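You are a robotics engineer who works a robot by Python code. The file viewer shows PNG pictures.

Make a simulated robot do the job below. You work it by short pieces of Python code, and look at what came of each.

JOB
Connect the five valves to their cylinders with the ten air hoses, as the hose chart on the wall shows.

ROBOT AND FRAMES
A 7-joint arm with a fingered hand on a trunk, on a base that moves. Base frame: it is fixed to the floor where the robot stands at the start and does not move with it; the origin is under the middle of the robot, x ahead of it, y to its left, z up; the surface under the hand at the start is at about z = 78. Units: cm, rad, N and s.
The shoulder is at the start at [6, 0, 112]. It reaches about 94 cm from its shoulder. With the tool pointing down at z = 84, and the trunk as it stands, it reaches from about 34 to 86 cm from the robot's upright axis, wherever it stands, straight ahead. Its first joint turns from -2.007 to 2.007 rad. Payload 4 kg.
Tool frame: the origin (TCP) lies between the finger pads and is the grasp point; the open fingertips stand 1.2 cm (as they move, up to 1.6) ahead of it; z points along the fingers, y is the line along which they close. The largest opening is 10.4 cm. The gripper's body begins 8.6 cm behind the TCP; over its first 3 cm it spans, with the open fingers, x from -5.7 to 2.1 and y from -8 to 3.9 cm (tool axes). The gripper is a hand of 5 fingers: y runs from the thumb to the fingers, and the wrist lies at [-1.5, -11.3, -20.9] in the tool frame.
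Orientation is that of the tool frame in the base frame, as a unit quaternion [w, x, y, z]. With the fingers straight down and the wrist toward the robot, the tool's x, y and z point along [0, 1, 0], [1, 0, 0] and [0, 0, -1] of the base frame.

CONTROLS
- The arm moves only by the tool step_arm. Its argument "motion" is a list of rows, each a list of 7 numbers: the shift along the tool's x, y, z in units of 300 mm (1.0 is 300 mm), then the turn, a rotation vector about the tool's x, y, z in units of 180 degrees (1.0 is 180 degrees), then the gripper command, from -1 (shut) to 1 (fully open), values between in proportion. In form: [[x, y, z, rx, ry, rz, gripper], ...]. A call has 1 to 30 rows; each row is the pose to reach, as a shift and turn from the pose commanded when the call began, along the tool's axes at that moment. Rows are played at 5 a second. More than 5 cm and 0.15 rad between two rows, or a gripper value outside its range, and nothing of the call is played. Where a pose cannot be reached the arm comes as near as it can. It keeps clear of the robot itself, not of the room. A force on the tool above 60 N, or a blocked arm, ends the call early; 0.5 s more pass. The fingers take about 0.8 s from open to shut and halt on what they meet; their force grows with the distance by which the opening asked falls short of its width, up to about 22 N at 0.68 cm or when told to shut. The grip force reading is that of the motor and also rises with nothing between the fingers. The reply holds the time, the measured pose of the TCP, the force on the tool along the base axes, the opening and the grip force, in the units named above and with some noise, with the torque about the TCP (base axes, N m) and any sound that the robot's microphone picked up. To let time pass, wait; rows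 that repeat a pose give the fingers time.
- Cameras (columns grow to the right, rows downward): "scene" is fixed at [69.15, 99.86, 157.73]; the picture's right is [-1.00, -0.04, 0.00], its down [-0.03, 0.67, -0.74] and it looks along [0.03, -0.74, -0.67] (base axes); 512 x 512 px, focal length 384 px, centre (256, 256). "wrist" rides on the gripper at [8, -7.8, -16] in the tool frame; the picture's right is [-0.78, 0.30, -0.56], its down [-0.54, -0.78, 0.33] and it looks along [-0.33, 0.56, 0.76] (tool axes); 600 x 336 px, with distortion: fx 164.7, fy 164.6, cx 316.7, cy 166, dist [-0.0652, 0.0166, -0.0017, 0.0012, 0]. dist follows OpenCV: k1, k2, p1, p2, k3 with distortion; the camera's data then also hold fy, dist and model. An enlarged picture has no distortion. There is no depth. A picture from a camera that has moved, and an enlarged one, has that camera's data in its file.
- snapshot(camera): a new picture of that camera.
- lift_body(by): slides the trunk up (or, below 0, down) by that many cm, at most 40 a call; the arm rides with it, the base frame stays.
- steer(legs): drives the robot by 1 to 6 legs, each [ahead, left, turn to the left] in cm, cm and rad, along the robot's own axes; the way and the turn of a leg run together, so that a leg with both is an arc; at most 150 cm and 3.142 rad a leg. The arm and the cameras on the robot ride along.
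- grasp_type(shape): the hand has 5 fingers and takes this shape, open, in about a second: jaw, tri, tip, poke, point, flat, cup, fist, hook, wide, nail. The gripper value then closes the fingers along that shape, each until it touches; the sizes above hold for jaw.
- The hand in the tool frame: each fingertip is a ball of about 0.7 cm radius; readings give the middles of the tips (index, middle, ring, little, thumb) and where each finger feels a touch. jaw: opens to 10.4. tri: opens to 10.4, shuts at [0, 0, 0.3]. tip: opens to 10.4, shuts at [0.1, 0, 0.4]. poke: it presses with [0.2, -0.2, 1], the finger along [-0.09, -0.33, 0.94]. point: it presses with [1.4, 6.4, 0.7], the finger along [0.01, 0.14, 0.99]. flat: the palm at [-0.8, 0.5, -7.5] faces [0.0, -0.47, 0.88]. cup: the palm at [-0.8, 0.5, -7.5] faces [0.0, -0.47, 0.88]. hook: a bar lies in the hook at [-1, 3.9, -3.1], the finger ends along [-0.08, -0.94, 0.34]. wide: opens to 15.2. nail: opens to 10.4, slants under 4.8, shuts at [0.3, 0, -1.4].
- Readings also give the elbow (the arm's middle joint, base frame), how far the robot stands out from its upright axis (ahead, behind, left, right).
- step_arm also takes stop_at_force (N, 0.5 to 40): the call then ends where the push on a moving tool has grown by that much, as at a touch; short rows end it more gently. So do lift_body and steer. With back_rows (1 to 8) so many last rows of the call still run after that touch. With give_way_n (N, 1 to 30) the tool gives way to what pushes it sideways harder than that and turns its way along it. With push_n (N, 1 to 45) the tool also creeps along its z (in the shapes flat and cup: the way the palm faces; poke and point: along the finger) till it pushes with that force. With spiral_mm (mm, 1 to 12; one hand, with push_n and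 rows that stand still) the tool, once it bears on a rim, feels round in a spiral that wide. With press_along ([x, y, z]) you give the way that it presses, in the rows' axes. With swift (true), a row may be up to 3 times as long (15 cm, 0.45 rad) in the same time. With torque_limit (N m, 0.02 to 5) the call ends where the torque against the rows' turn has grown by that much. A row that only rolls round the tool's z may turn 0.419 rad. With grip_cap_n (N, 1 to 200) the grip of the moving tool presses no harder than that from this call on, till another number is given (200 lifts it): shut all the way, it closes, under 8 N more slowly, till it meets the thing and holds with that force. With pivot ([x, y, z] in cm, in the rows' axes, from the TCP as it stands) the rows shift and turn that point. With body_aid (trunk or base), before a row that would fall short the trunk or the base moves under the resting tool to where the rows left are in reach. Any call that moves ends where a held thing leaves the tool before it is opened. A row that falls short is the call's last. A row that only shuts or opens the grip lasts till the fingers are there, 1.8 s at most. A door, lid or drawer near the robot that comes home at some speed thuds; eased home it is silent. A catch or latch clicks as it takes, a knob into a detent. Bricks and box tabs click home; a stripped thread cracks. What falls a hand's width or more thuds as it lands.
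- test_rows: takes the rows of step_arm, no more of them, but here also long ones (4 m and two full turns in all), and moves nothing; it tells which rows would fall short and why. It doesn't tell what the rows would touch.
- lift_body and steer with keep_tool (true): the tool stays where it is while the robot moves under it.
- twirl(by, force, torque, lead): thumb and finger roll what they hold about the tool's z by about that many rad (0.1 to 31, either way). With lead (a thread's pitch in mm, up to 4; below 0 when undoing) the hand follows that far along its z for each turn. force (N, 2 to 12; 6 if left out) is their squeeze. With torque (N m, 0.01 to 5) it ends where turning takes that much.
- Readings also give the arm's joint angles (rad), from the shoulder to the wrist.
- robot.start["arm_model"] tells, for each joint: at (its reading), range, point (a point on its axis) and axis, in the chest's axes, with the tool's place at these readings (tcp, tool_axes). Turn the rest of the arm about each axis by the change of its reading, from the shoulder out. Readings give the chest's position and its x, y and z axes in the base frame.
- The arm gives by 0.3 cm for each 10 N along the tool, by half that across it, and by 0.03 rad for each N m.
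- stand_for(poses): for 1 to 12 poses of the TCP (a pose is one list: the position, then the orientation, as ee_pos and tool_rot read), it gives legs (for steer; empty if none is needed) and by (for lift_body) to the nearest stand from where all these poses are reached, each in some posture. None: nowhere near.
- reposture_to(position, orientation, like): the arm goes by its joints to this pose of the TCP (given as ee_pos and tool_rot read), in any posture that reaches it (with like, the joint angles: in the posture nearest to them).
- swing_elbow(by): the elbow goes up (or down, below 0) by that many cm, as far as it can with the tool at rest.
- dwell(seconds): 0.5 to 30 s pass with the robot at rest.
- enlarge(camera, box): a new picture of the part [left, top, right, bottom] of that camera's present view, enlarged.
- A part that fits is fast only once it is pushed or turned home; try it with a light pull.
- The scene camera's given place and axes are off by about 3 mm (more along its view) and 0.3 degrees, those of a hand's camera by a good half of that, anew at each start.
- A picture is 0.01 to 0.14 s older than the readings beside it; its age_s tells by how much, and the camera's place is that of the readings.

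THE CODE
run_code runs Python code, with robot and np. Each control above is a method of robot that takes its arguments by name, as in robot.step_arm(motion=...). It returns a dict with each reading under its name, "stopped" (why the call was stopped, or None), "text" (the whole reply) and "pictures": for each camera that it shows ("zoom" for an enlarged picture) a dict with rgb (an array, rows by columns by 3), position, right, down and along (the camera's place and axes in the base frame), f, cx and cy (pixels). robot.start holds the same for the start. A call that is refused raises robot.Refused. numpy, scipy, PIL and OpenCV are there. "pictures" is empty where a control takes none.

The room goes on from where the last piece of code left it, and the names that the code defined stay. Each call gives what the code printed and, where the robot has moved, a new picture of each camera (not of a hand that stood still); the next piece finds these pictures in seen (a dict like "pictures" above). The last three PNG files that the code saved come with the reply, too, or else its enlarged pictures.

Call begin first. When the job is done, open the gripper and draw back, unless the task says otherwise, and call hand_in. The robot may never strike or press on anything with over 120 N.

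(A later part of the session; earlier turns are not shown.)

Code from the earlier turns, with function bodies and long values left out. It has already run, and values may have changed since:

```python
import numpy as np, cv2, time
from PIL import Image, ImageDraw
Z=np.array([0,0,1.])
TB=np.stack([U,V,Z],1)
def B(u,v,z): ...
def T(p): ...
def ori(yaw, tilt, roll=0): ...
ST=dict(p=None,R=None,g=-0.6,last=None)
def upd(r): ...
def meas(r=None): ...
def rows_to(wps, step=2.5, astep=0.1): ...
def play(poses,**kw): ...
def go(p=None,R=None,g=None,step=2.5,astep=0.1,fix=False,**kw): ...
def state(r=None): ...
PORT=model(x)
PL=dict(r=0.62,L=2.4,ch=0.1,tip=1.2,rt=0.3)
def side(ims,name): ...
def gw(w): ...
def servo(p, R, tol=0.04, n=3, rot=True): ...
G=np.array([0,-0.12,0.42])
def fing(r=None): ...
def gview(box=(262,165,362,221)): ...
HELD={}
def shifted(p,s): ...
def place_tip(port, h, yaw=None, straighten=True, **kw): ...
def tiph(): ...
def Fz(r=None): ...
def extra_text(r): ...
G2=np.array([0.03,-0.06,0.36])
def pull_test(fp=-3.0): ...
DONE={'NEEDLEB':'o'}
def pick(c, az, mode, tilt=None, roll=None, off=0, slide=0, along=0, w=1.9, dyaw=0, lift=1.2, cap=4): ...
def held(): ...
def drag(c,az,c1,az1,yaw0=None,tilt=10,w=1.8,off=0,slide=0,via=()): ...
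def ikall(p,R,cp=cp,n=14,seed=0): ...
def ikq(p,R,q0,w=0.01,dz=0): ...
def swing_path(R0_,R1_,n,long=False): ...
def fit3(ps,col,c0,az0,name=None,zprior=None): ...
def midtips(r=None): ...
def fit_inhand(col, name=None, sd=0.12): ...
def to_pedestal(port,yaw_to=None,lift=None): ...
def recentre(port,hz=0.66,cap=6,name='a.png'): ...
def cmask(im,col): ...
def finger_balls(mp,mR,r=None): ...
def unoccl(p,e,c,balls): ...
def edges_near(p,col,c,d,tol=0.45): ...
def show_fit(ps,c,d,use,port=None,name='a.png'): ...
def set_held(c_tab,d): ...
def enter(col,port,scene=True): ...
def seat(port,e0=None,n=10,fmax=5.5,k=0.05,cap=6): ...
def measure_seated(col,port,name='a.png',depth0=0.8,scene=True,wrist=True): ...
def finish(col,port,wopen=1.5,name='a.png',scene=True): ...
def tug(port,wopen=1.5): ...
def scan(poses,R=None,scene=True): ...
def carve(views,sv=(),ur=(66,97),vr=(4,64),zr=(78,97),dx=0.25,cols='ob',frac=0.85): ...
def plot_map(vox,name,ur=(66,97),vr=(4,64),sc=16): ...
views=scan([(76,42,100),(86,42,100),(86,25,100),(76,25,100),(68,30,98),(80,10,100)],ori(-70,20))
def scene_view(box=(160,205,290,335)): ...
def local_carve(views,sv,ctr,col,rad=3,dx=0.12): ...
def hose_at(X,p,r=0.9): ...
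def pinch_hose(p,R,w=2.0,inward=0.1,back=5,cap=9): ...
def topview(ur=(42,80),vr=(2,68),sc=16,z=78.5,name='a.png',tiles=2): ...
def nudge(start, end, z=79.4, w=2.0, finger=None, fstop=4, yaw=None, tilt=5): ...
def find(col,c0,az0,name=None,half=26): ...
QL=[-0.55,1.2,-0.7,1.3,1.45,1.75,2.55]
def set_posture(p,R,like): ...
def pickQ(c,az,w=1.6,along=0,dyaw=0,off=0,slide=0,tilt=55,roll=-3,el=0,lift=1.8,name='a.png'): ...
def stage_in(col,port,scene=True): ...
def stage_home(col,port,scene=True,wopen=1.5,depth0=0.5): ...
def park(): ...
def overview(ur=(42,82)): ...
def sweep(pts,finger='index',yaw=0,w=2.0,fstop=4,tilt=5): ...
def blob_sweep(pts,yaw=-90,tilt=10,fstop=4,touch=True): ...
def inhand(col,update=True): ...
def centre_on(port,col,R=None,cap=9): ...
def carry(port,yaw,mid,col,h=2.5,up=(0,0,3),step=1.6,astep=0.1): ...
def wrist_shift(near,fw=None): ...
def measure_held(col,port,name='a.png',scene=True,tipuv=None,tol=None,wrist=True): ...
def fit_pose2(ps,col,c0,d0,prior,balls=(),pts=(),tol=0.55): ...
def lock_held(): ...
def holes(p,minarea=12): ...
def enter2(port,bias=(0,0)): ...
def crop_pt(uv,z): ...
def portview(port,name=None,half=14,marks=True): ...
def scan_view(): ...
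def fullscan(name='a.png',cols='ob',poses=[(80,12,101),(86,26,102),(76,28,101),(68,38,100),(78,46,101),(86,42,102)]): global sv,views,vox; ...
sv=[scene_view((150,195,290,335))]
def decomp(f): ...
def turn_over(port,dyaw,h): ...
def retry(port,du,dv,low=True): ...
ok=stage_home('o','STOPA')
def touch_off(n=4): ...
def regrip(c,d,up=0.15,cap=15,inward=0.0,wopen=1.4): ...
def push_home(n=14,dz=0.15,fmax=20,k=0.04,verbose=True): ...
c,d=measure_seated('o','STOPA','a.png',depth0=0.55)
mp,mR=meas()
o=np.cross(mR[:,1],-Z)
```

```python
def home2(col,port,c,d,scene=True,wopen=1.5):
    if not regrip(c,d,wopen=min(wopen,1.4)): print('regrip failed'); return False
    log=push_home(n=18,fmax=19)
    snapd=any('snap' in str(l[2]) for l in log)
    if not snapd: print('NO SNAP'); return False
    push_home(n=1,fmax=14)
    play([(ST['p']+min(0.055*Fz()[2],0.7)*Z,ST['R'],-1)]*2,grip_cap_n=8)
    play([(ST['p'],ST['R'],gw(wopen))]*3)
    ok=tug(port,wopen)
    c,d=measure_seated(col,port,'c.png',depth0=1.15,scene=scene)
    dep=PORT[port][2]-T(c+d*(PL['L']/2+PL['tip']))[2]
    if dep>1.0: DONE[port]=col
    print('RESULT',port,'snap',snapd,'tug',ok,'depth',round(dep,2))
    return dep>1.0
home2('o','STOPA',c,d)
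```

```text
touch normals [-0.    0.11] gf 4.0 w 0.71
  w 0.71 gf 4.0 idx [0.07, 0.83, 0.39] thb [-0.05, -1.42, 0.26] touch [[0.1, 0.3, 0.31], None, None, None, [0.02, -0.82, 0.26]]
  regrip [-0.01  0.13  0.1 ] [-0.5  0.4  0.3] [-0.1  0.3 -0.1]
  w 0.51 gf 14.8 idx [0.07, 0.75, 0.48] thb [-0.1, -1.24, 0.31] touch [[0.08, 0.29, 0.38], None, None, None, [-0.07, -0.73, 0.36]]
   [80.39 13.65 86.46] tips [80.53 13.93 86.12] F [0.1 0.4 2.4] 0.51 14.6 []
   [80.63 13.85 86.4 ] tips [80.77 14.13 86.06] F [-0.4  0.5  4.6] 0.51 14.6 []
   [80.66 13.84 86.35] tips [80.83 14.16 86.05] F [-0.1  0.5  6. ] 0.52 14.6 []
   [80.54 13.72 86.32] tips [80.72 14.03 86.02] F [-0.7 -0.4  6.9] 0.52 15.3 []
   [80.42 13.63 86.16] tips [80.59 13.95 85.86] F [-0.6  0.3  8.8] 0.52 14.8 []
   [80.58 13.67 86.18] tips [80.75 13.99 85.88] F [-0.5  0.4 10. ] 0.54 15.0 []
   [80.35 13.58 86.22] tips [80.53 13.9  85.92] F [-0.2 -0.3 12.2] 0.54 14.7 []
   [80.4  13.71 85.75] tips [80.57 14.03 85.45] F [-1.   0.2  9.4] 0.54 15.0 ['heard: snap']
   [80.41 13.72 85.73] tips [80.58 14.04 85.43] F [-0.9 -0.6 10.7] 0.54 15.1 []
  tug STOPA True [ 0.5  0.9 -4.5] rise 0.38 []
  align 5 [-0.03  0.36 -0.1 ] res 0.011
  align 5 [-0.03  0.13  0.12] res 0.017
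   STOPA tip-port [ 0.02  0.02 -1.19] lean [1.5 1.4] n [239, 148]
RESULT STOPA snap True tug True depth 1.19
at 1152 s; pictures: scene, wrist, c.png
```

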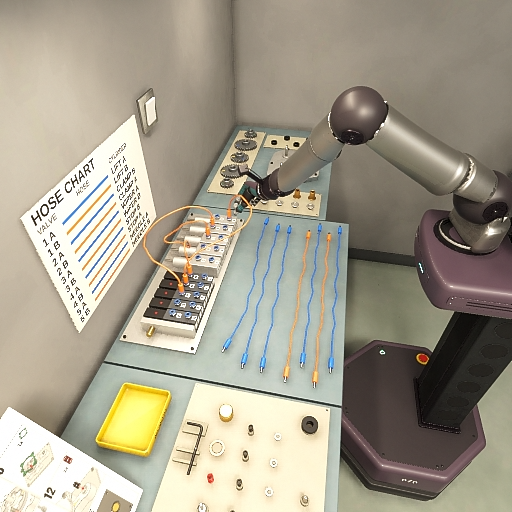

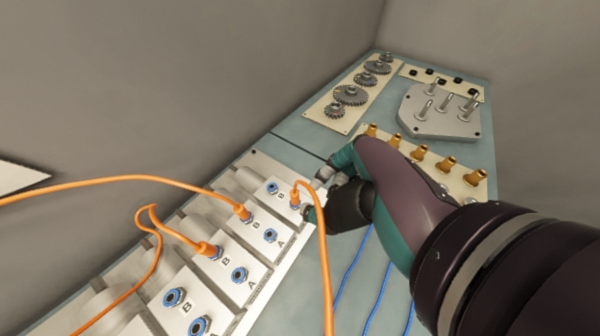

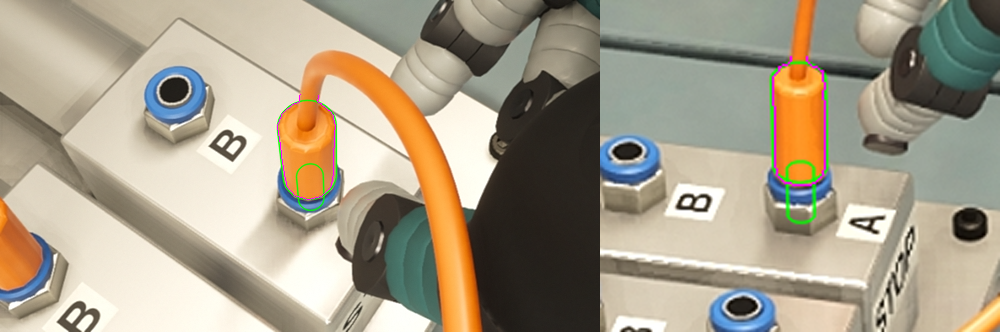

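```python
go(T(ST['p'])+(-2,-4,2),step=1.0,stop_at_force=4)
go(T(ST['p'])+(-3,-2,10),step=1.5,stop_at_force=4)
go((64,4,106),ori(-40,20),step=3.5)
overview()
decomp(fullscan); decomp(pinch_hose); decomp(hose_at); decomp(local_carve)
```

```text
def fullscan (name='a.png', cols='ob', poses=[(80, 12, 101), (86, 26, 102), (76, 28, 101), (68, 38, 100), (78, 46, 101), (86, 42, 102)]) : views=scan(poses,ori(-70,20)); go((66, 30, 104),step=3.5); go((64, 4, 106),ori(-40,20),step=3.5); sv=[scene_view((150, 195, 290, 335))]; vox=carve(views,sv,cols=cols); col=next(vox); m=cv2.dilate(cmask(sv[0]['rgb'],col),np.ones((5, 5),np.uint8)); v=vox[col]; q=np.clip(proj(sv[0],(v@TB.T)),0,511).astype(int); vox[col]=v[(m[(q[((None:None),1)],q[((None:None),0)])]>0)]; ->L182; L578:; ?; plot_map(vox,name); Image.fromarray(sv[0]['rgb']).save('b.png'); return None

def pinch_hose (p, R, w=2.0, inward=0.1, back=5, cap=9) : <CALL_FUNCTION_EX 0>; pg=(p-(R@(G2-np.array([0,0,inward])))); z=R[((None:None),2)]; go((T((pg-(back*z)))+(0, 0, 4)),R,gw(w),step=2); go(T((pg-(3*z))),step=1.2); servo((pg-(3*z)),R,n=2,tol=0.1); r=go(T((ST['p']+(3*z))),step=0.5,stop_at_force=2.5); print('at',(T((meas()[0]+(meas()[1]@G2)))-p).round(2),Fz().round(1)); i0=gview()['rgb']; r=play(([(ST['p'],ST['R'],-1)]*1),grip_cap_n=cap); r=upd(robot.dwell(seconds=0.5)); fing(); return (i0,gview()['rgb'])

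def hose_at (X, p, r=0.9) : p=np.array(p,float); i=next(range(4)); Y=X[(np.linalg.norm((X-p),axis=1)<r)]; if_false (len(Y)<4) ->L192; ?; return (None, None, 0); L192:; m=Y.mean(0); d=np.linalg.svd((Y-m),full_matrices=False)[2][0]; p=(m+(d*((p-m)@d))); ->L76; L330:; ?; return (p,d,len(Y))

def local_carve (views, sv, ctr, col, rad=3, dx=0.12) : v=carve(views,sv,((ctr[0]-rad),(ctr[0]+rad)),((ctr[1]-rad),(ctr[1]+rad)),(max(78,(ctr[2]-rad)),(ctr[2]+rad)),dx,col)[col]; s=next(sv); m=cv2.dilate(cmask(s['rgb'],col),np.ones((3, 3),np.uint8)); q=np.clip(proj(s,(v@TB.T)),0,511).astype(int); v=v[(m[(q[((None:None),1)],q[((None:None),0)])]>0)]; ->L146; L480:; ?; return v
at 1162 s; pictures: scene, wrist, a.png, b.png
```

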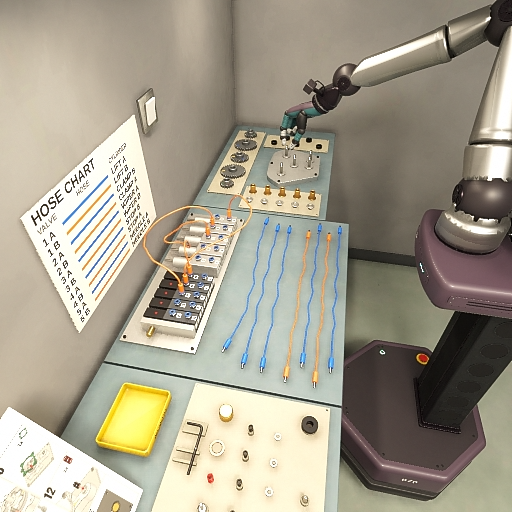

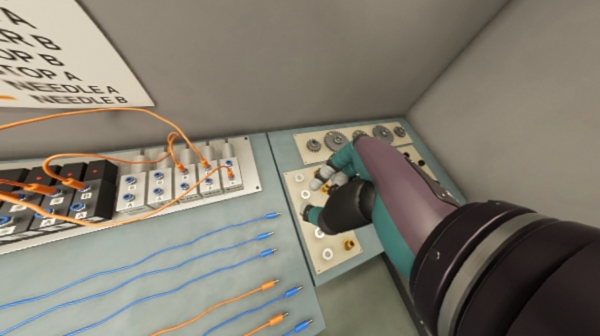

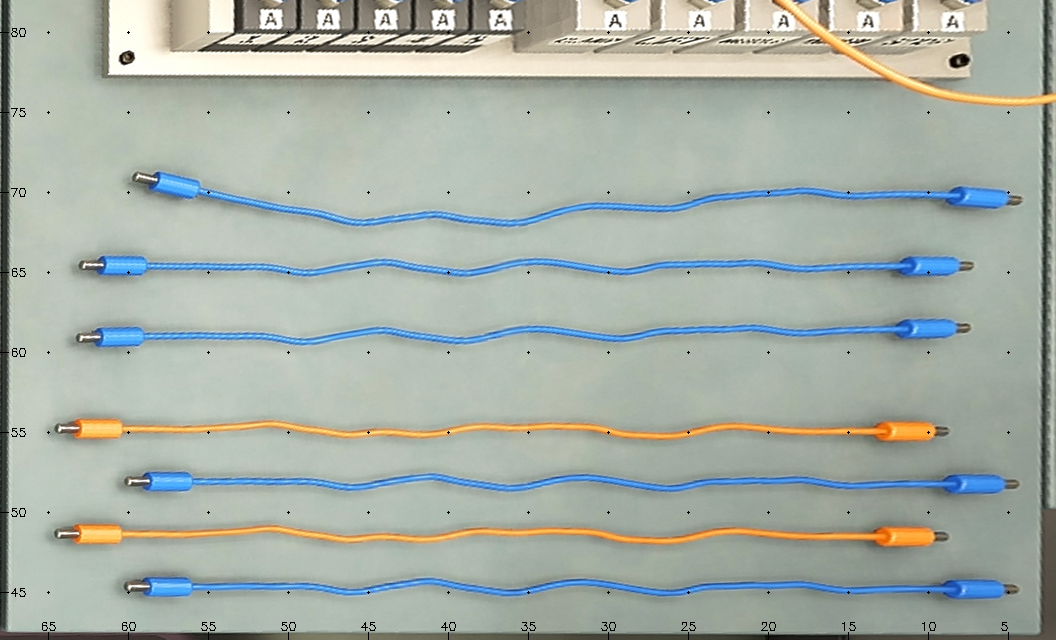

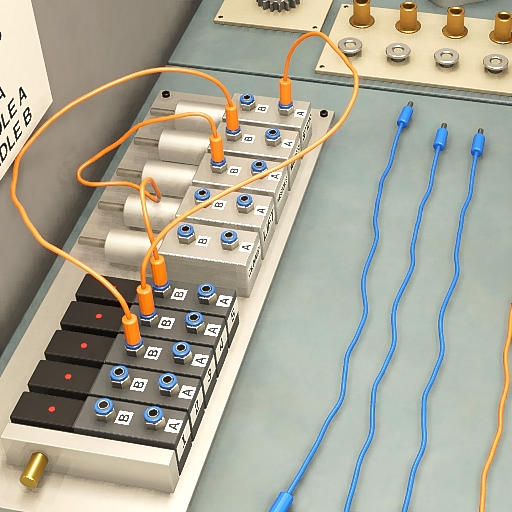

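```python
state()
fullscan(cols='o')
```

```text
t 1161.6 tcp [ 64.11   3.87 105.96] F [-0.6  1.  -0.6] M [-0.    0.01  0.01] w 1.77 gf 0.0 q [ 1.5   0.58  1.03  1.79 -0.54  0.37  0.52] elb [ 20.  13. 141.] chest [ 12.6  32.3 111.8]
at 1180 s; pictures: scene, wrist, a.png, b.png
```

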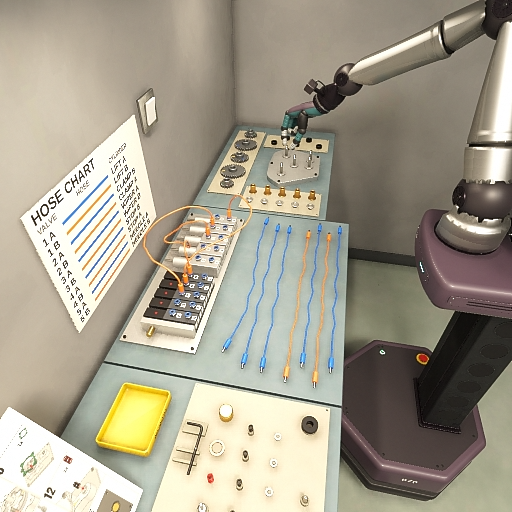

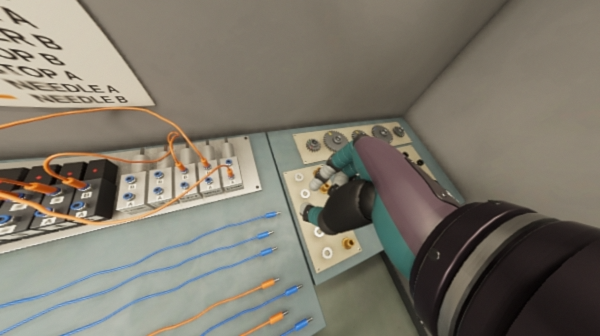

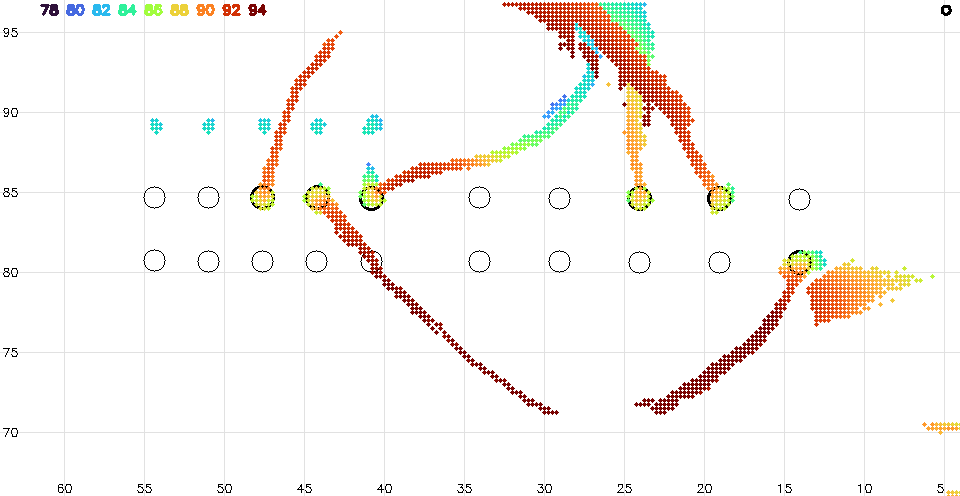

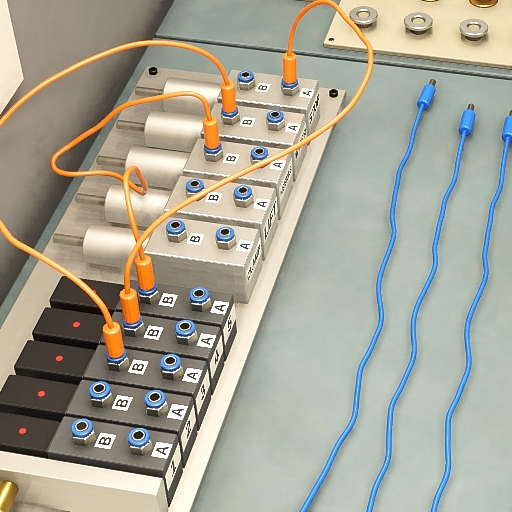

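```python
X=local_carve(views,sv,(73,30,95),'o',rad=5)
print(len(X))
for v in np.arange(25,35,1.0):
    Y=X[abs(X[:,1]-v)<0.2]
    if len(Y): print(v,len(Y),Y.mean(0).round(2),Y.std(0).round(2))
X2=local_carve(views,sv,(73,22,95),'o',rad=5)
for v in np.arange(17,27,1.0):
    Y=X2[abs(X2[:,1]-v)<0.2]
    if len(Y): print(v,len(Y),Y.mean(0).round(2),Y.std(0).round(2))
print(ori(0,0,-20).round(2), (TB.T@ori(0,0,-20)).round(2))
```

```text
917
30.0 62 [71.5  30.03 94.5 ] [0.12 0.1  0.23]
31.0 59 [72.   31.   94.28] [0.13 0.1  0.25]
32.0 51 [72.69 31.97 94.04] [0.13 0.1  0.22]
33.0 53 [73.46 33.03 93.87] [0.12 0.1  0.23]
34.0 63 [74.11 34.   93.89] [0.12 0.1  0.27]
17.0 128 [75.51 17.06 94.33] [0.3  0.06 0.39]
18.0 170 [74.84 17.96 94.48] [0.27 0.1  0.4 ]
19.0 168 [74.05 19.04 94.53] [0.26 0.1  0.44]
20.0 241 [73.18 20.   94.4 ] [0.32 0.1  0.63]
21.0 223 [72.64 20.96 94.65] [0.26 0.1  0.54]
22.0 150 [71.98 22.04 94.94] [0.28 0.1  0.45]
23.0 136 [71.49 22.98 95.12] [0.24 0.09 0.46]
24.0 17 [71.83 23.92 96.3 ] [0.11 0.09 0.17]
[[ 0.16  0.93  0.34]
 [ 0.99 -0.15 -0.05]
 [ 0.    0.34 -0.94]] [[-0.    0.94  0.34]
 [ 1.    0.   -0.  ]
 [ 0.    0.34 -0.94]]
at 1180 s; pictures: none, as the robot has not moved
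```

```python
Rf=ori(-22,0,-20)
go((66,28,106),Rf,gw(2.2),step=3.5); state()
i0,i1=pinch_hose((71.5,30.03,94.5),Rf,w=2.2)
side([i0[40:300,150:450],i1[40:300,150:450]],'a.png')
```

```text
t 1182.8 tcp [ 66.11  27.93 105.91] F [ 0.6 -0.1  0.2] M [-0.01 -0.02  0.  ] w 2.37 gf 0.0 q [-1.08  0.37 -1.2   2.2   0.37 -0.14  0.08] elb [ 24.  43. 145.] chest [ 12.6  32.4 112. ]
at [ 0.09 -0.04 -0.13] [-0.7 -0.1  1.7]
  w 0.0 gf 9.4 idx [0.31, 0.83, 0.47] thb [0.12, -0.26, 0.42] touch None
at 1191 s; pictures: scene, wrist, a.png
```

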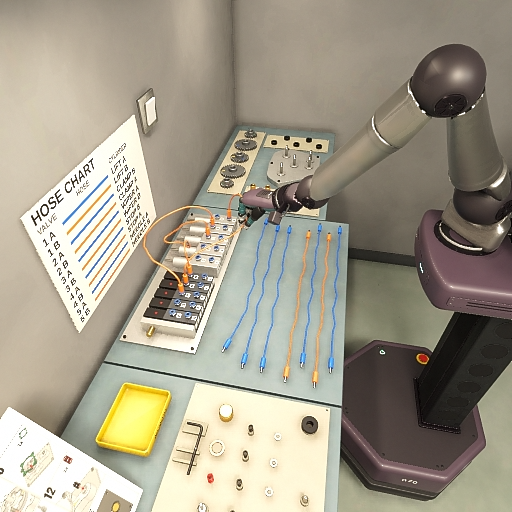

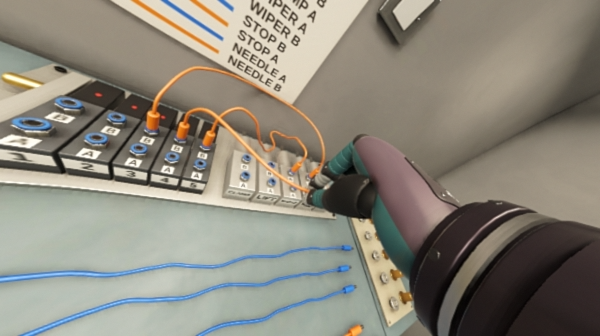

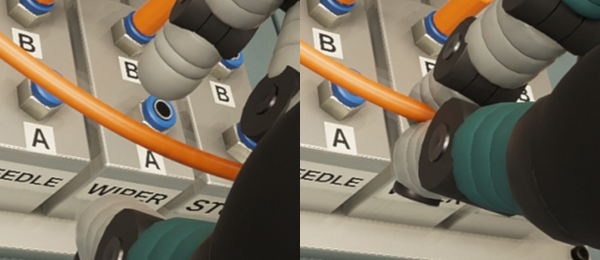

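```python
def flip(pts,yaws,w=3.0):
    poses=[]
    for p,y in zip(pts,yaws): poses.append((B(*p),ori(y,0,-20),-1))
    r=play(rows_to(poses,1.3,0.08),stop_at_force=6); state(); fing()
    Image.fromarray(gview()['rgb']).save('a.png')
    return r
r=flip([(75,30,98.5),(82,29,101.5),(89,28,99.5),(92.8,28,93.5)],[-20,-10,0,5])
```

```text
t 1202.2 tcp [92.94 27.97 93.71] F [0.2 0.8 0.3] M [ 0.02 -0.02 -0.01] w 0.0 gf 8.5 q [ 0.33  1.02  0.34  1.23 -0.44 -0.05  0.07] elb [ 47.  23. 130.] chest [ 12.6  32.4 111.7]
  w 0.0 gf 8.5 idx [0.42, 0.83, 0.49] thb [0.12, -0.26, 0.42] touch None
at 1202 s; pictures: scene, wrist, a.png
```

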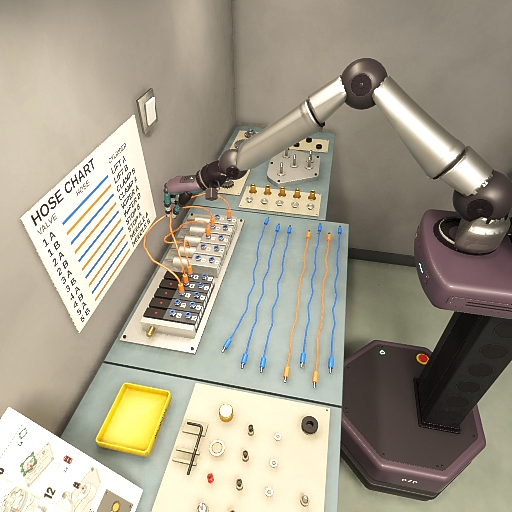

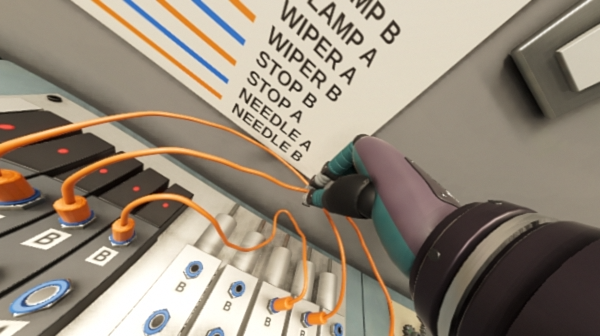

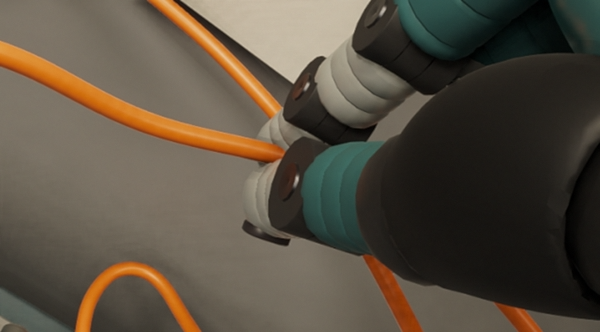

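```python
def release_back():
    play([(ST['p'],ST['R'],gw(3.0))]*4)
    p=T(ST['p'])
    go((p[0]-0.5,p[1],106),step=1.2,stop_at_force=5)
    go((76,p[1],108)); go((64,4,106),ori(-40,20),step=3.5)
    upd(robot.dwell(seconds=1.0))
release_back(); overview()
```

```text
at 1215 s; pictures: scene, wrist, a.png, b.png
```

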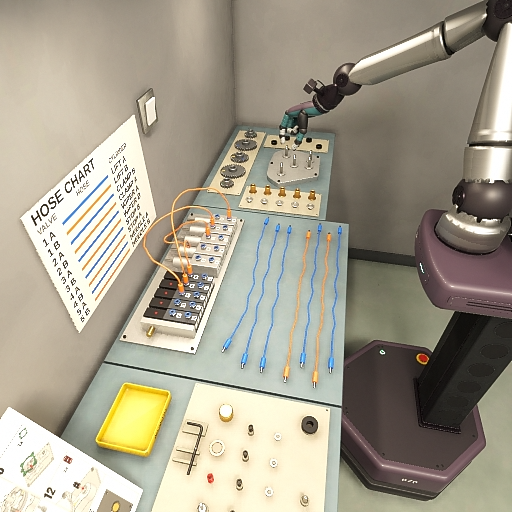

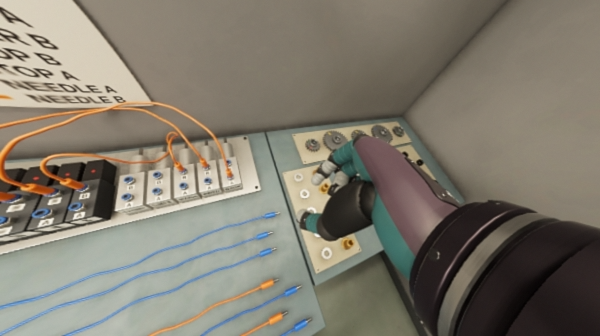

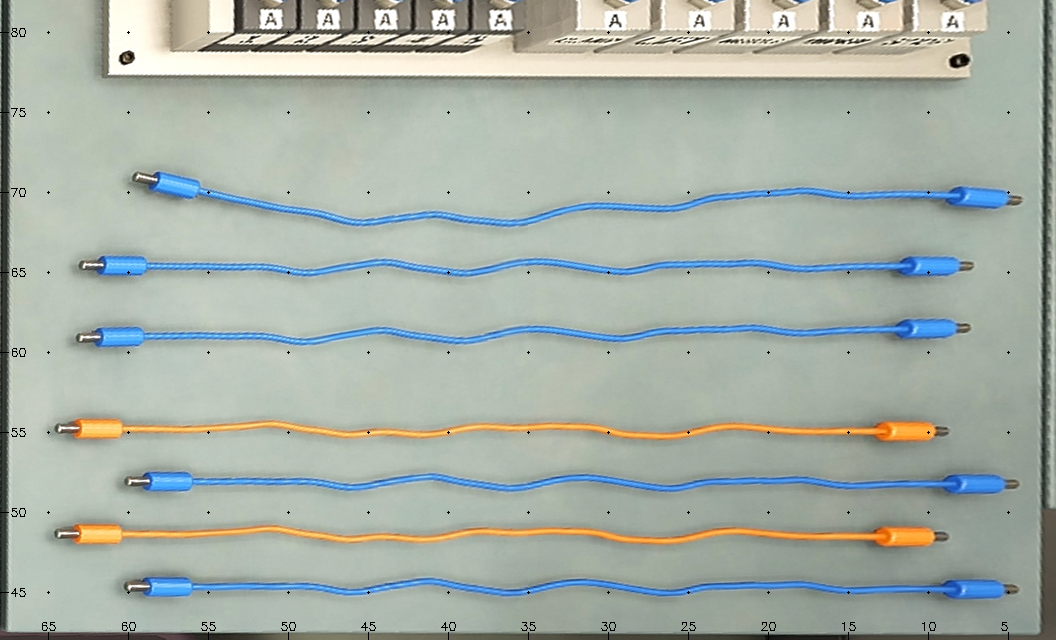

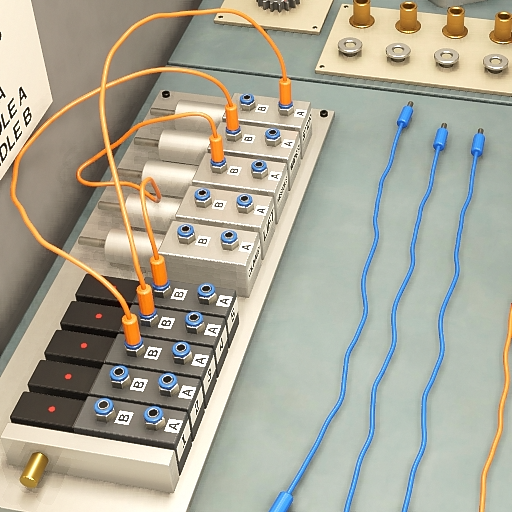

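```python
play([(ST['p'],ST['R'],gw(1.2))]*4)
l=ST['last']; F=np.array(l['fingertips']); print(F)
d=np.array([-0.57,0,0.82]); o=np.array([0.82,0,0.57])
for f in F: print('back',round(-(f-G2)@o,1),'y',f[1],'up',round(-(f-G2)@d,1))
decomp(finger_balls)
print({k:v.round(2).tolist() for k,v in PORT.items()})
```

```text
[[ 0.1   1.29  0.42]
 [-0.9  -0.41 -4.75]
 [-2.57 -0.69 -5.47]
 [-3.58 -0.73 -6.22]
 [ 0.03 -1.42  0.28]]
back -0.1 y 1.29 up -0.0
back 3.7 y -0.41 up 3.7
back 5.5 y -0.69 up 3.3
back 6.7 y -0.73 up 3.3
back 0.0 y -1.42 up 0.1
def finger_balls (mp, mR, r=None) : if_not_none r ->L26; ->L28; r=r; i=np.array(r['fingertips'][0]); t=np.array(r['fingertips'][4]); out=[]; _=next(((t,(((0, 0, 0), 0.8), ((0, -0.95, -1.75), 1.0), ((0, -2.6, -5), 1.2))),(i,(((0, 0, 0), 0.78), ((0, 0.9, -1.55), 0.95), ((0, 2, -4), 1.0))))); b=_[0]; ch=_[1]; _=next(zip(ch[:-1],ch[1:])); _=_[0]; a=_[0]; ra=_[1]; _=_[1]; c=_[0]; rc=_[1]; s=next(np.linspace(0,1,7)); out.append(((mp+(mR@((b+(np.array(a)*(1-s)))+(np.array(c)*s)))),((ra*(1-s))+(rc*s)))); ->L278; ST['last']; ->L212; L470:; ?; ->L166; L478:; ?; return out

{'1A': [80.69, 54.37, 84.22], 'CLAMPA': [80.65, 34.06, 84.12], '1B': [84.67, 54.35, 84.22], 'CLAMPB': [84.64, 34.04, 84.12], '2A': [80.68, 50.98, 84.22], 'LIFTA': [80.63, 29.05, 84.12], '2B': [84.66, 50.96, 84.22], 'LIFTB': [84.62, 29.03, 84.12], '3A': [80.66, 47.59, 84.22], 'NEEDLEA': [80.61, 24.04, 84.12], '3B': [84.64, 47.57, 84.22], 'NEEDLEB': [84.6, 24.03, 84.12], '4A': [80.65, 44.2, 84.22], 'WIPERA': [80.59, 19.04, 84.12], '4B': [84.63, 44.18, 84.22], 'WIPERB': [84.58, 19.02, 84.12], '5A': [80.63, 40.81, 84.22], 'STOPA': [80.57, 14.03, 84.12], '5B': [84.62, 40.79, 84.22], 'STOPB': [84.56, 14.01, 84.12]}
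at 1217 s; pictures: scene, wrist
```

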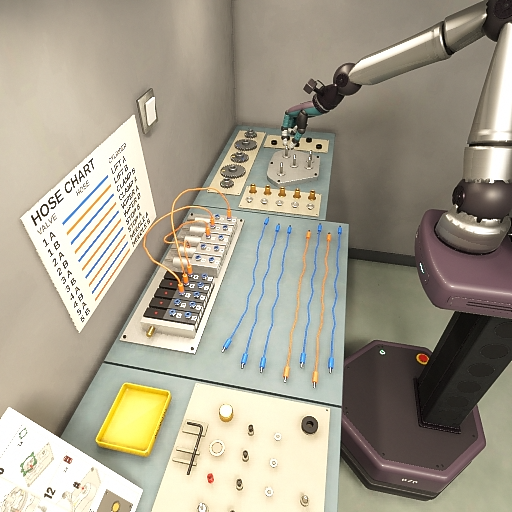

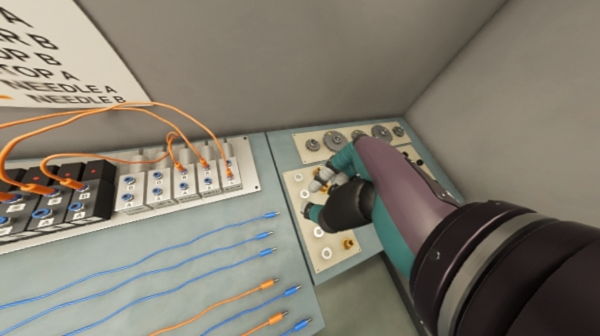

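```python
def pick_left(col,uv,az0,w=1.6,**kw):
    HELD['tight']=False
    c,az=find(col,uv,az0,name='c.png')
    go((64,45,100),ori(-10,10),step=3.5); set_posture((min(max(c[0],56),66),58,95),ori(az+90,-55,-3),QL)
    state()
    ok=pickQ(c,az,w=w,**kw); print(ok)
    if ok:
        go(T(ST['p'])+(0,0,3.5),step=0.6); fing()
        off,im=inhand(col); side([im],'b.png'); touch_off_flat()
        HELD['c']=HELD['c0'].copy(); HELD['d']=HELD['d0'].copy()
    return ok
def touch_off_flat(n=3):
    ot=np.cross([0,1,0],HELD['d0']); ot/=np.linalg.norm(ot); vals=[]
    for i in range(n):
        r=upd(robot.dwell(seconds=0.5)); t=r.get('touch')
        if not t or not t[0] or not t[4]: continue
        vals.append([(lambda v: v@ot/max(np.linalg.norm(v),0.3))(np.array(t[k])-np.array(r['fingertips'][k])) for k in (0,4)])
    if vals: print('  touch normals',np.mean(vals,0).round(2),'gf',r['gripper_force'],'w',r['width'])
pick_left('b',(70.4,57),73)
```

```text
plug [70.39 57.13 78.6 ] az 77.2 el 0 res 0.42
t 1223.3 tcp [66.07 57.95 94.89] F [0.3 0.  0.6] M [-0.    0.01 -0.02] w 1.11 gf 0.0 q [-0.47  1.09 -0.59  1.29  1.38  1.85  2.66] elb [ 46.  46. 128.] chest [ 12.6  32.5 111.8]
STOPPED: stopped in row 16: the force on the tool changed by as much as was asked; the commanded pose now lies on the row's line, as far along as the tool got
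 down [-0.13  0.01 -0.06] [78.83, 78.75] [0.8 0.6 2.7] [None, None, None, None, [0.23, -1.99, 1.25]]
 shut [78.66, 78.8] [0.2 0.2 1.5] 0.8
 pressed 2 [78.7, 78.78] [0.1 1.1 5.1]
  w 0.97 gf 2.1 idx [0.12, 1.01, 0.39] thb [-0.05, -1.35, 0.25] touch [[0.31, 1.03, 1.06], None, None, None, [0.14, -1.15, 0.7]]
  w 1.11 gf 3.2 idx [0.09, 1.0, 0.35] thb [0.16, -1.22, 0.24] touch [[0.22, 0.54, 0.42], None, None, None, [0.2, -0.75, 0.37]]
 spread 2.22
True
  w 1.07 gf 2.6 idx [0.12, 1.05, 0.45] thb [-0.02, -1.37, 0.14] touch [[0.19, 0.46, 0.37], None, None, None, [0.22, -0.68, 0.49]]
  inhand off 0.23 angle 35.1 c [ 0.29 -0.09  0.36] gf 2.6 w 1.07 n [105]
  touch normals [0.12 0.42] gf 2.8 w 1.06
at 1241 s; pictures: scene, wrist, c.png, a.png, b.png
```

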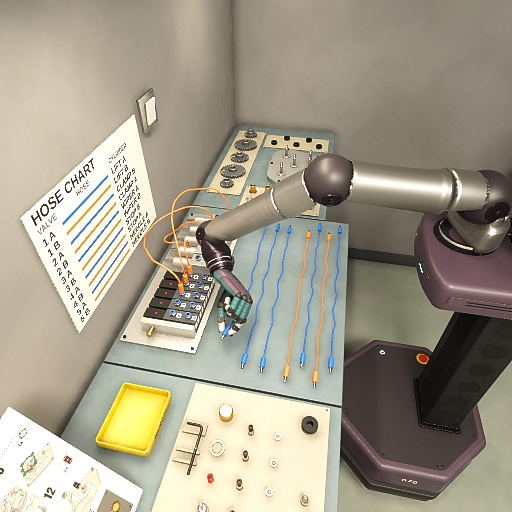

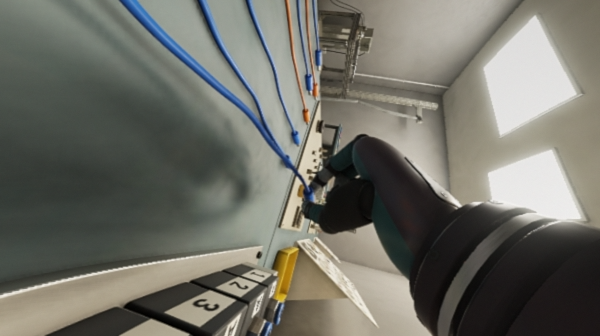

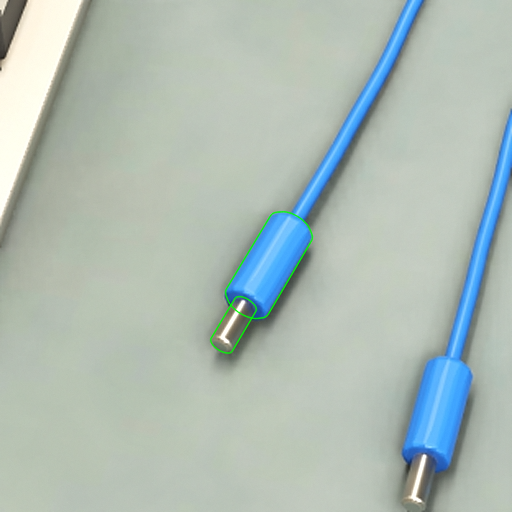

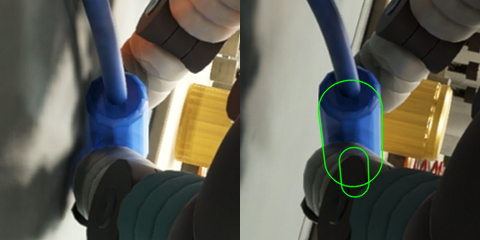

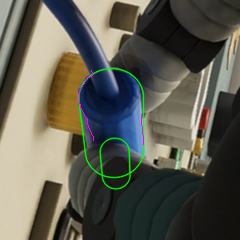

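```python
ok=carry('4A',-75,(70,48,88),'b',h=2.5,up=(-3,-1,4)); print(ok)
if ok: measure_held('b','4A')
```

```text
w 1.04 gf 2.5 idx [0.12, 0.96, 0.4] thb [-0.09, -1.21, 0.17] touch [[0.27, 0.59, 0.45], None, None, None, [0.14, -0.6, 0.36]]
  inhand off 0.19 angle 35.1 c [ 0.27 -0.01  0.24] gf 2.5 w 1.04 n [114]
t 1252.0 tcp [80.54 44.05 89.14] F [ 0.3  0.4 -1.2] M [ 0.01 -0.02  0.  ] w 1.04 gf 3.8 q [-1.1   1.39 -1.19  1.54  0.81  0.43  1.57] elb [ 34.  63. 118.] chest [ 12.8  32.5 111.8]
  w 1.04 gf 3.8 idx [0.12, 0.96, 0.4] thb [-0.09, -1.21, 0.17] touch [[0.18, 0.52, 0.45], None, None, None, [0.15, -0.6, 0.47]]
True
  align 10 [-0.2   0.17  0.17] res 0.01
  align 4 [ 0.   -0.01  0.03] res 0.006
  tip-port [0.09 0.25 2.33] lean [-1.   0.4] c [ 0.26 -0.09  0.48] d [-0.58  -0.009  0.815] off 0.31 n [105, 78]
at 1252 s; pictures: scene, wrist, a.png
```

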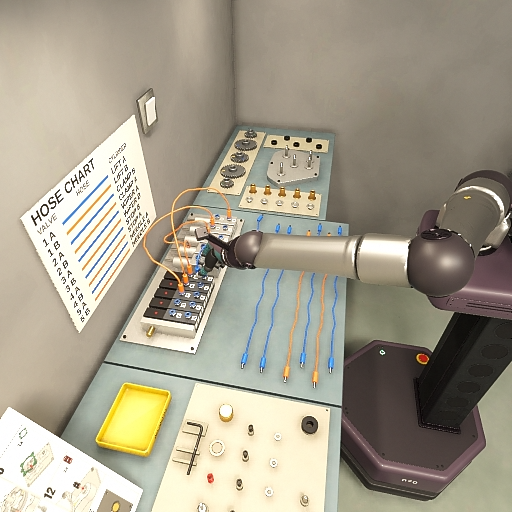

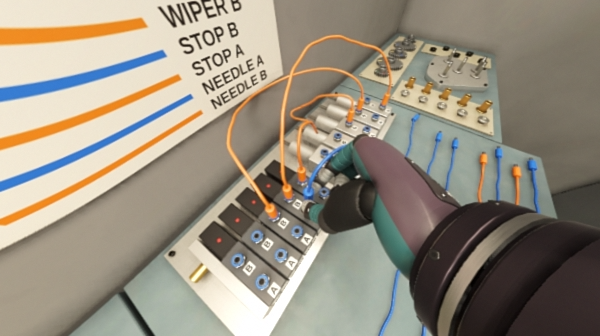

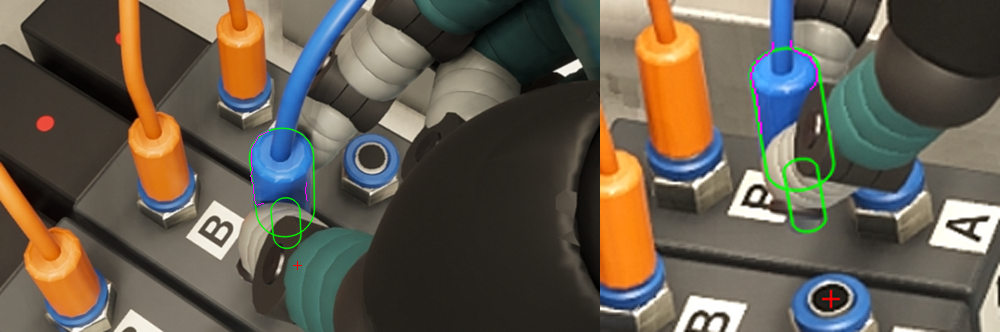

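```python
ok=stage_in('b','4A'); print(ok); portview('4A','c.png')
```

```text
align 9 [-0.04  0.16 -0.02] res 0.009
  align 5 [ 0.01 -0.02  0.02] res 0.004
  tip-port [-0.05  0.    0.64] lean [-0.1 -0.6] c [ 0.14 -0.12  0.41] d [-0.581  0.001  0.814] off 0.17 n [89, 79]
STOPPED: stopped in row 11: the force on the tool changed by as much as was asked; the commanded pose now lies on the row's line, as far along as the tool got
  entered [ 0.09 -0.18 -0.69] [-0.5  0.3  0.4]
  w 1.03 gf 3.2 idx [0.12, 0.96, 0.4] thb [-0.09, -1.21, 0.17] touch [[0.27, 0.49, 0.45], None, None, None, [0.02, -0.62, 0.34]]
  align 8 [-0.07  0.29  0.02] res 0.011
  align 6 [ 0.06 -0.1  -0.1 ] res 0.007
  tip-port [ 0.08 -0.17 -0.28] lean [-2.3  0.1] c [0.41 0.05 0.16] d [-0.609 -0.02   0.793] off 0.25 n [132, 93]
   seat [-0.08 -0.06 -0.21] [-0.   0.2  1. ] 1.04 2.7 []
   seat [-0.1  -0.11 -0.44] [-0.6  0.   2.2] 0.77 6.1 []
   seat [-0.18  0.03 -0.27] [-0.8 -0.5  2.7] 0.81 6.2 []
   seat [-0.12  0.02 -0.44] [-0.6 -0.   4.3] 0.82 5.7 []
   seat [-0.13 -0.15 -0.67] [-0.5 -0.   3.1] 0.82 5.7 []
   seat [-0.19 -0.01 -0.8 ] [-1.2  0.4  4.7] 0.82 6.5 []
  align 8 [-0.05  0.22 -0.04] res 0.006
  align 6 [ 0.06 -0.1  -0.1 ] res 0.006
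  tip-port [-0.01 -0.03 -0.6 ] lean [-2.5  0.8] c [0.7  0.08 0.04] d [-0.611 -0.033  0.791] off 0.37 n [157, 100]
True
at 1263 s; pictures: scene, wrist, a.png, b.png, c.png
```

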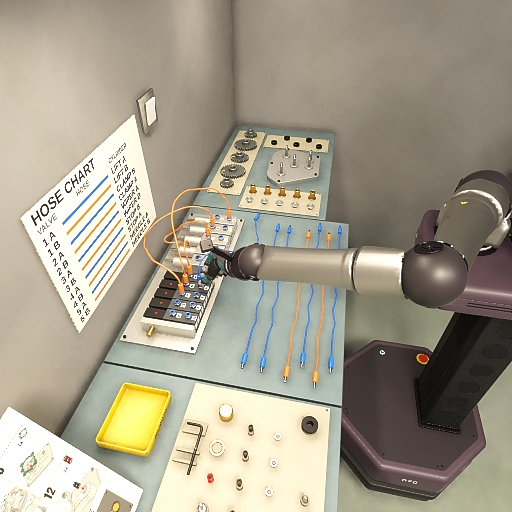

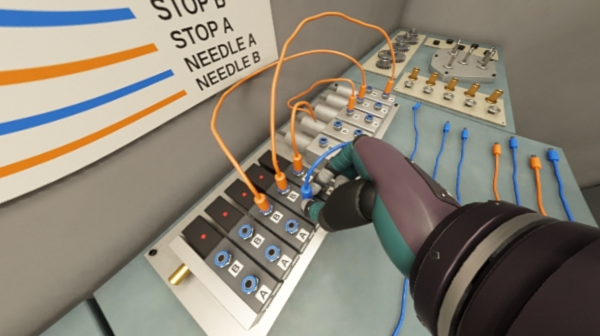

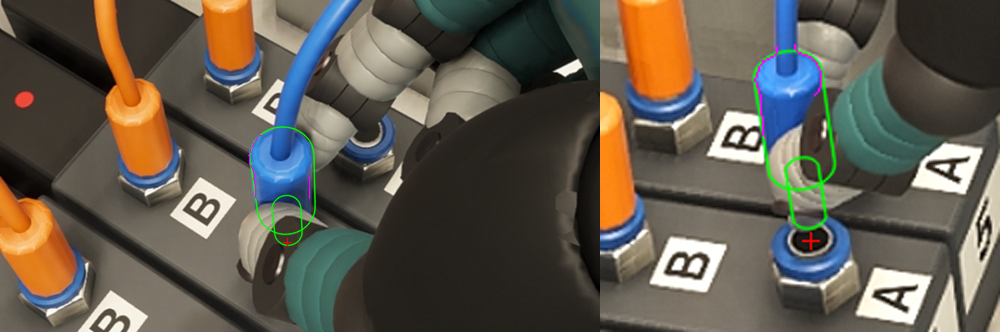

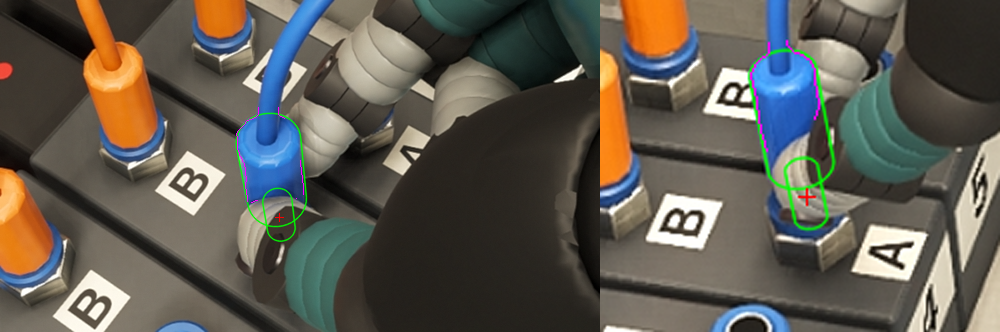

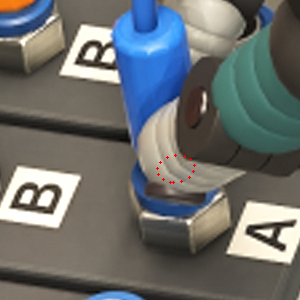

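```python
ok=stage_home('b','4A'); print(ok)
if ok:
    go(T(ST['p'])+(-3,3,2),step=1.0,stop_at_force=4)
    park(); overview()
```

```text
align 9 [0.03 0.33 0.03] res 0.009
  align 6 [ 0.06 -0.11 -0.11] res 0.009
   4A tip-port [-0.01 -0.02 -0.56] lean [-2.1 -0.2] n [283, 113]
  touch normals [0.13 0.24] gf 4.4 w 0.77
  touch normals [0.15 0.12] gf 4.2 w 0.52
  w 0.52 gf 4.2 idx [0.16, 1.03, 0.39] thb [0.06, -1.21, 0.36] touch [[0.23, 0.53, 0.44], None, None, None, [0.07, -0.63, 0.41]]
  regrip [ 0.16 -0.03 -0.11] [-0.7  0.2  1.5] [-0.8  0.3  1.4]
  w 0.5 gf 14.7 idx [0.12, 0.94, 0.36] thb [0.02, -1.08, 0.29] touch [[0.21, 0.53, 0.41], None, None, None, [0.13, -0.54, 0.39]]
   [80.5  43.76 86.61] tips [80.72 43.89 86.39] F [-2.4  0.7  3.2] 0.5 15.0 []
   [80.47 43.76 86.51] tips [80.69 43.89 86.29] F [-0.5 -0.   4.6] 0.51 14.6 []
   [80.48 43.79 86.51] tips [80.7  43.91 86.29] F [-1.1 -0.2  6.2] 0.51 15.0 []
   [80.37 43.93 86.57] tips [80.59 44.06 86.35] F [-0.6 -0.1  7.1] 0.51 14.4 []
   [80.35 43.88 86.52] tips [80.57 44.01 86.3 ] F [-0.3 -0.3  8.2] 0.51 15.0 []
   [80.27 43.74 86.21] tips [80.49 43.9  86.01] F [-1.   0.7 10.2] 0.53 15.1 []
   [80.27 43.81 86.12] tips [80.49 43.97 85.92] F [-1.6  0.5 12.1] 0.53 14.8 []
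   [80.2  43.93 86.06] tips [80.45 44.06 85.85] F [-1.3 -0.1 10.8] 0.53 15.0 ['heard: snap']
   [80.15 43.84 85.88] tips [80.41 43.97 85.67] F [-0.4 -0.9  9.1] 0.53 15.3 []
  tug 4A True [-1.9  1.4 -4.6] rise 0.17 []
  align 9 [-0.13  0.09  0.01] res 0.006
  align 6 [ 0.06 -0.11 -0.1 ] res 0.009
   4A tip-port [-0.14  0.15 -1.8 ] lean [-4.4  4.3] n [258, 167]
RESULT 4A snap True tug True depth 1.8
True
at 1306 s; pictures: scene, wrist, c.png, a.png, b.png
```

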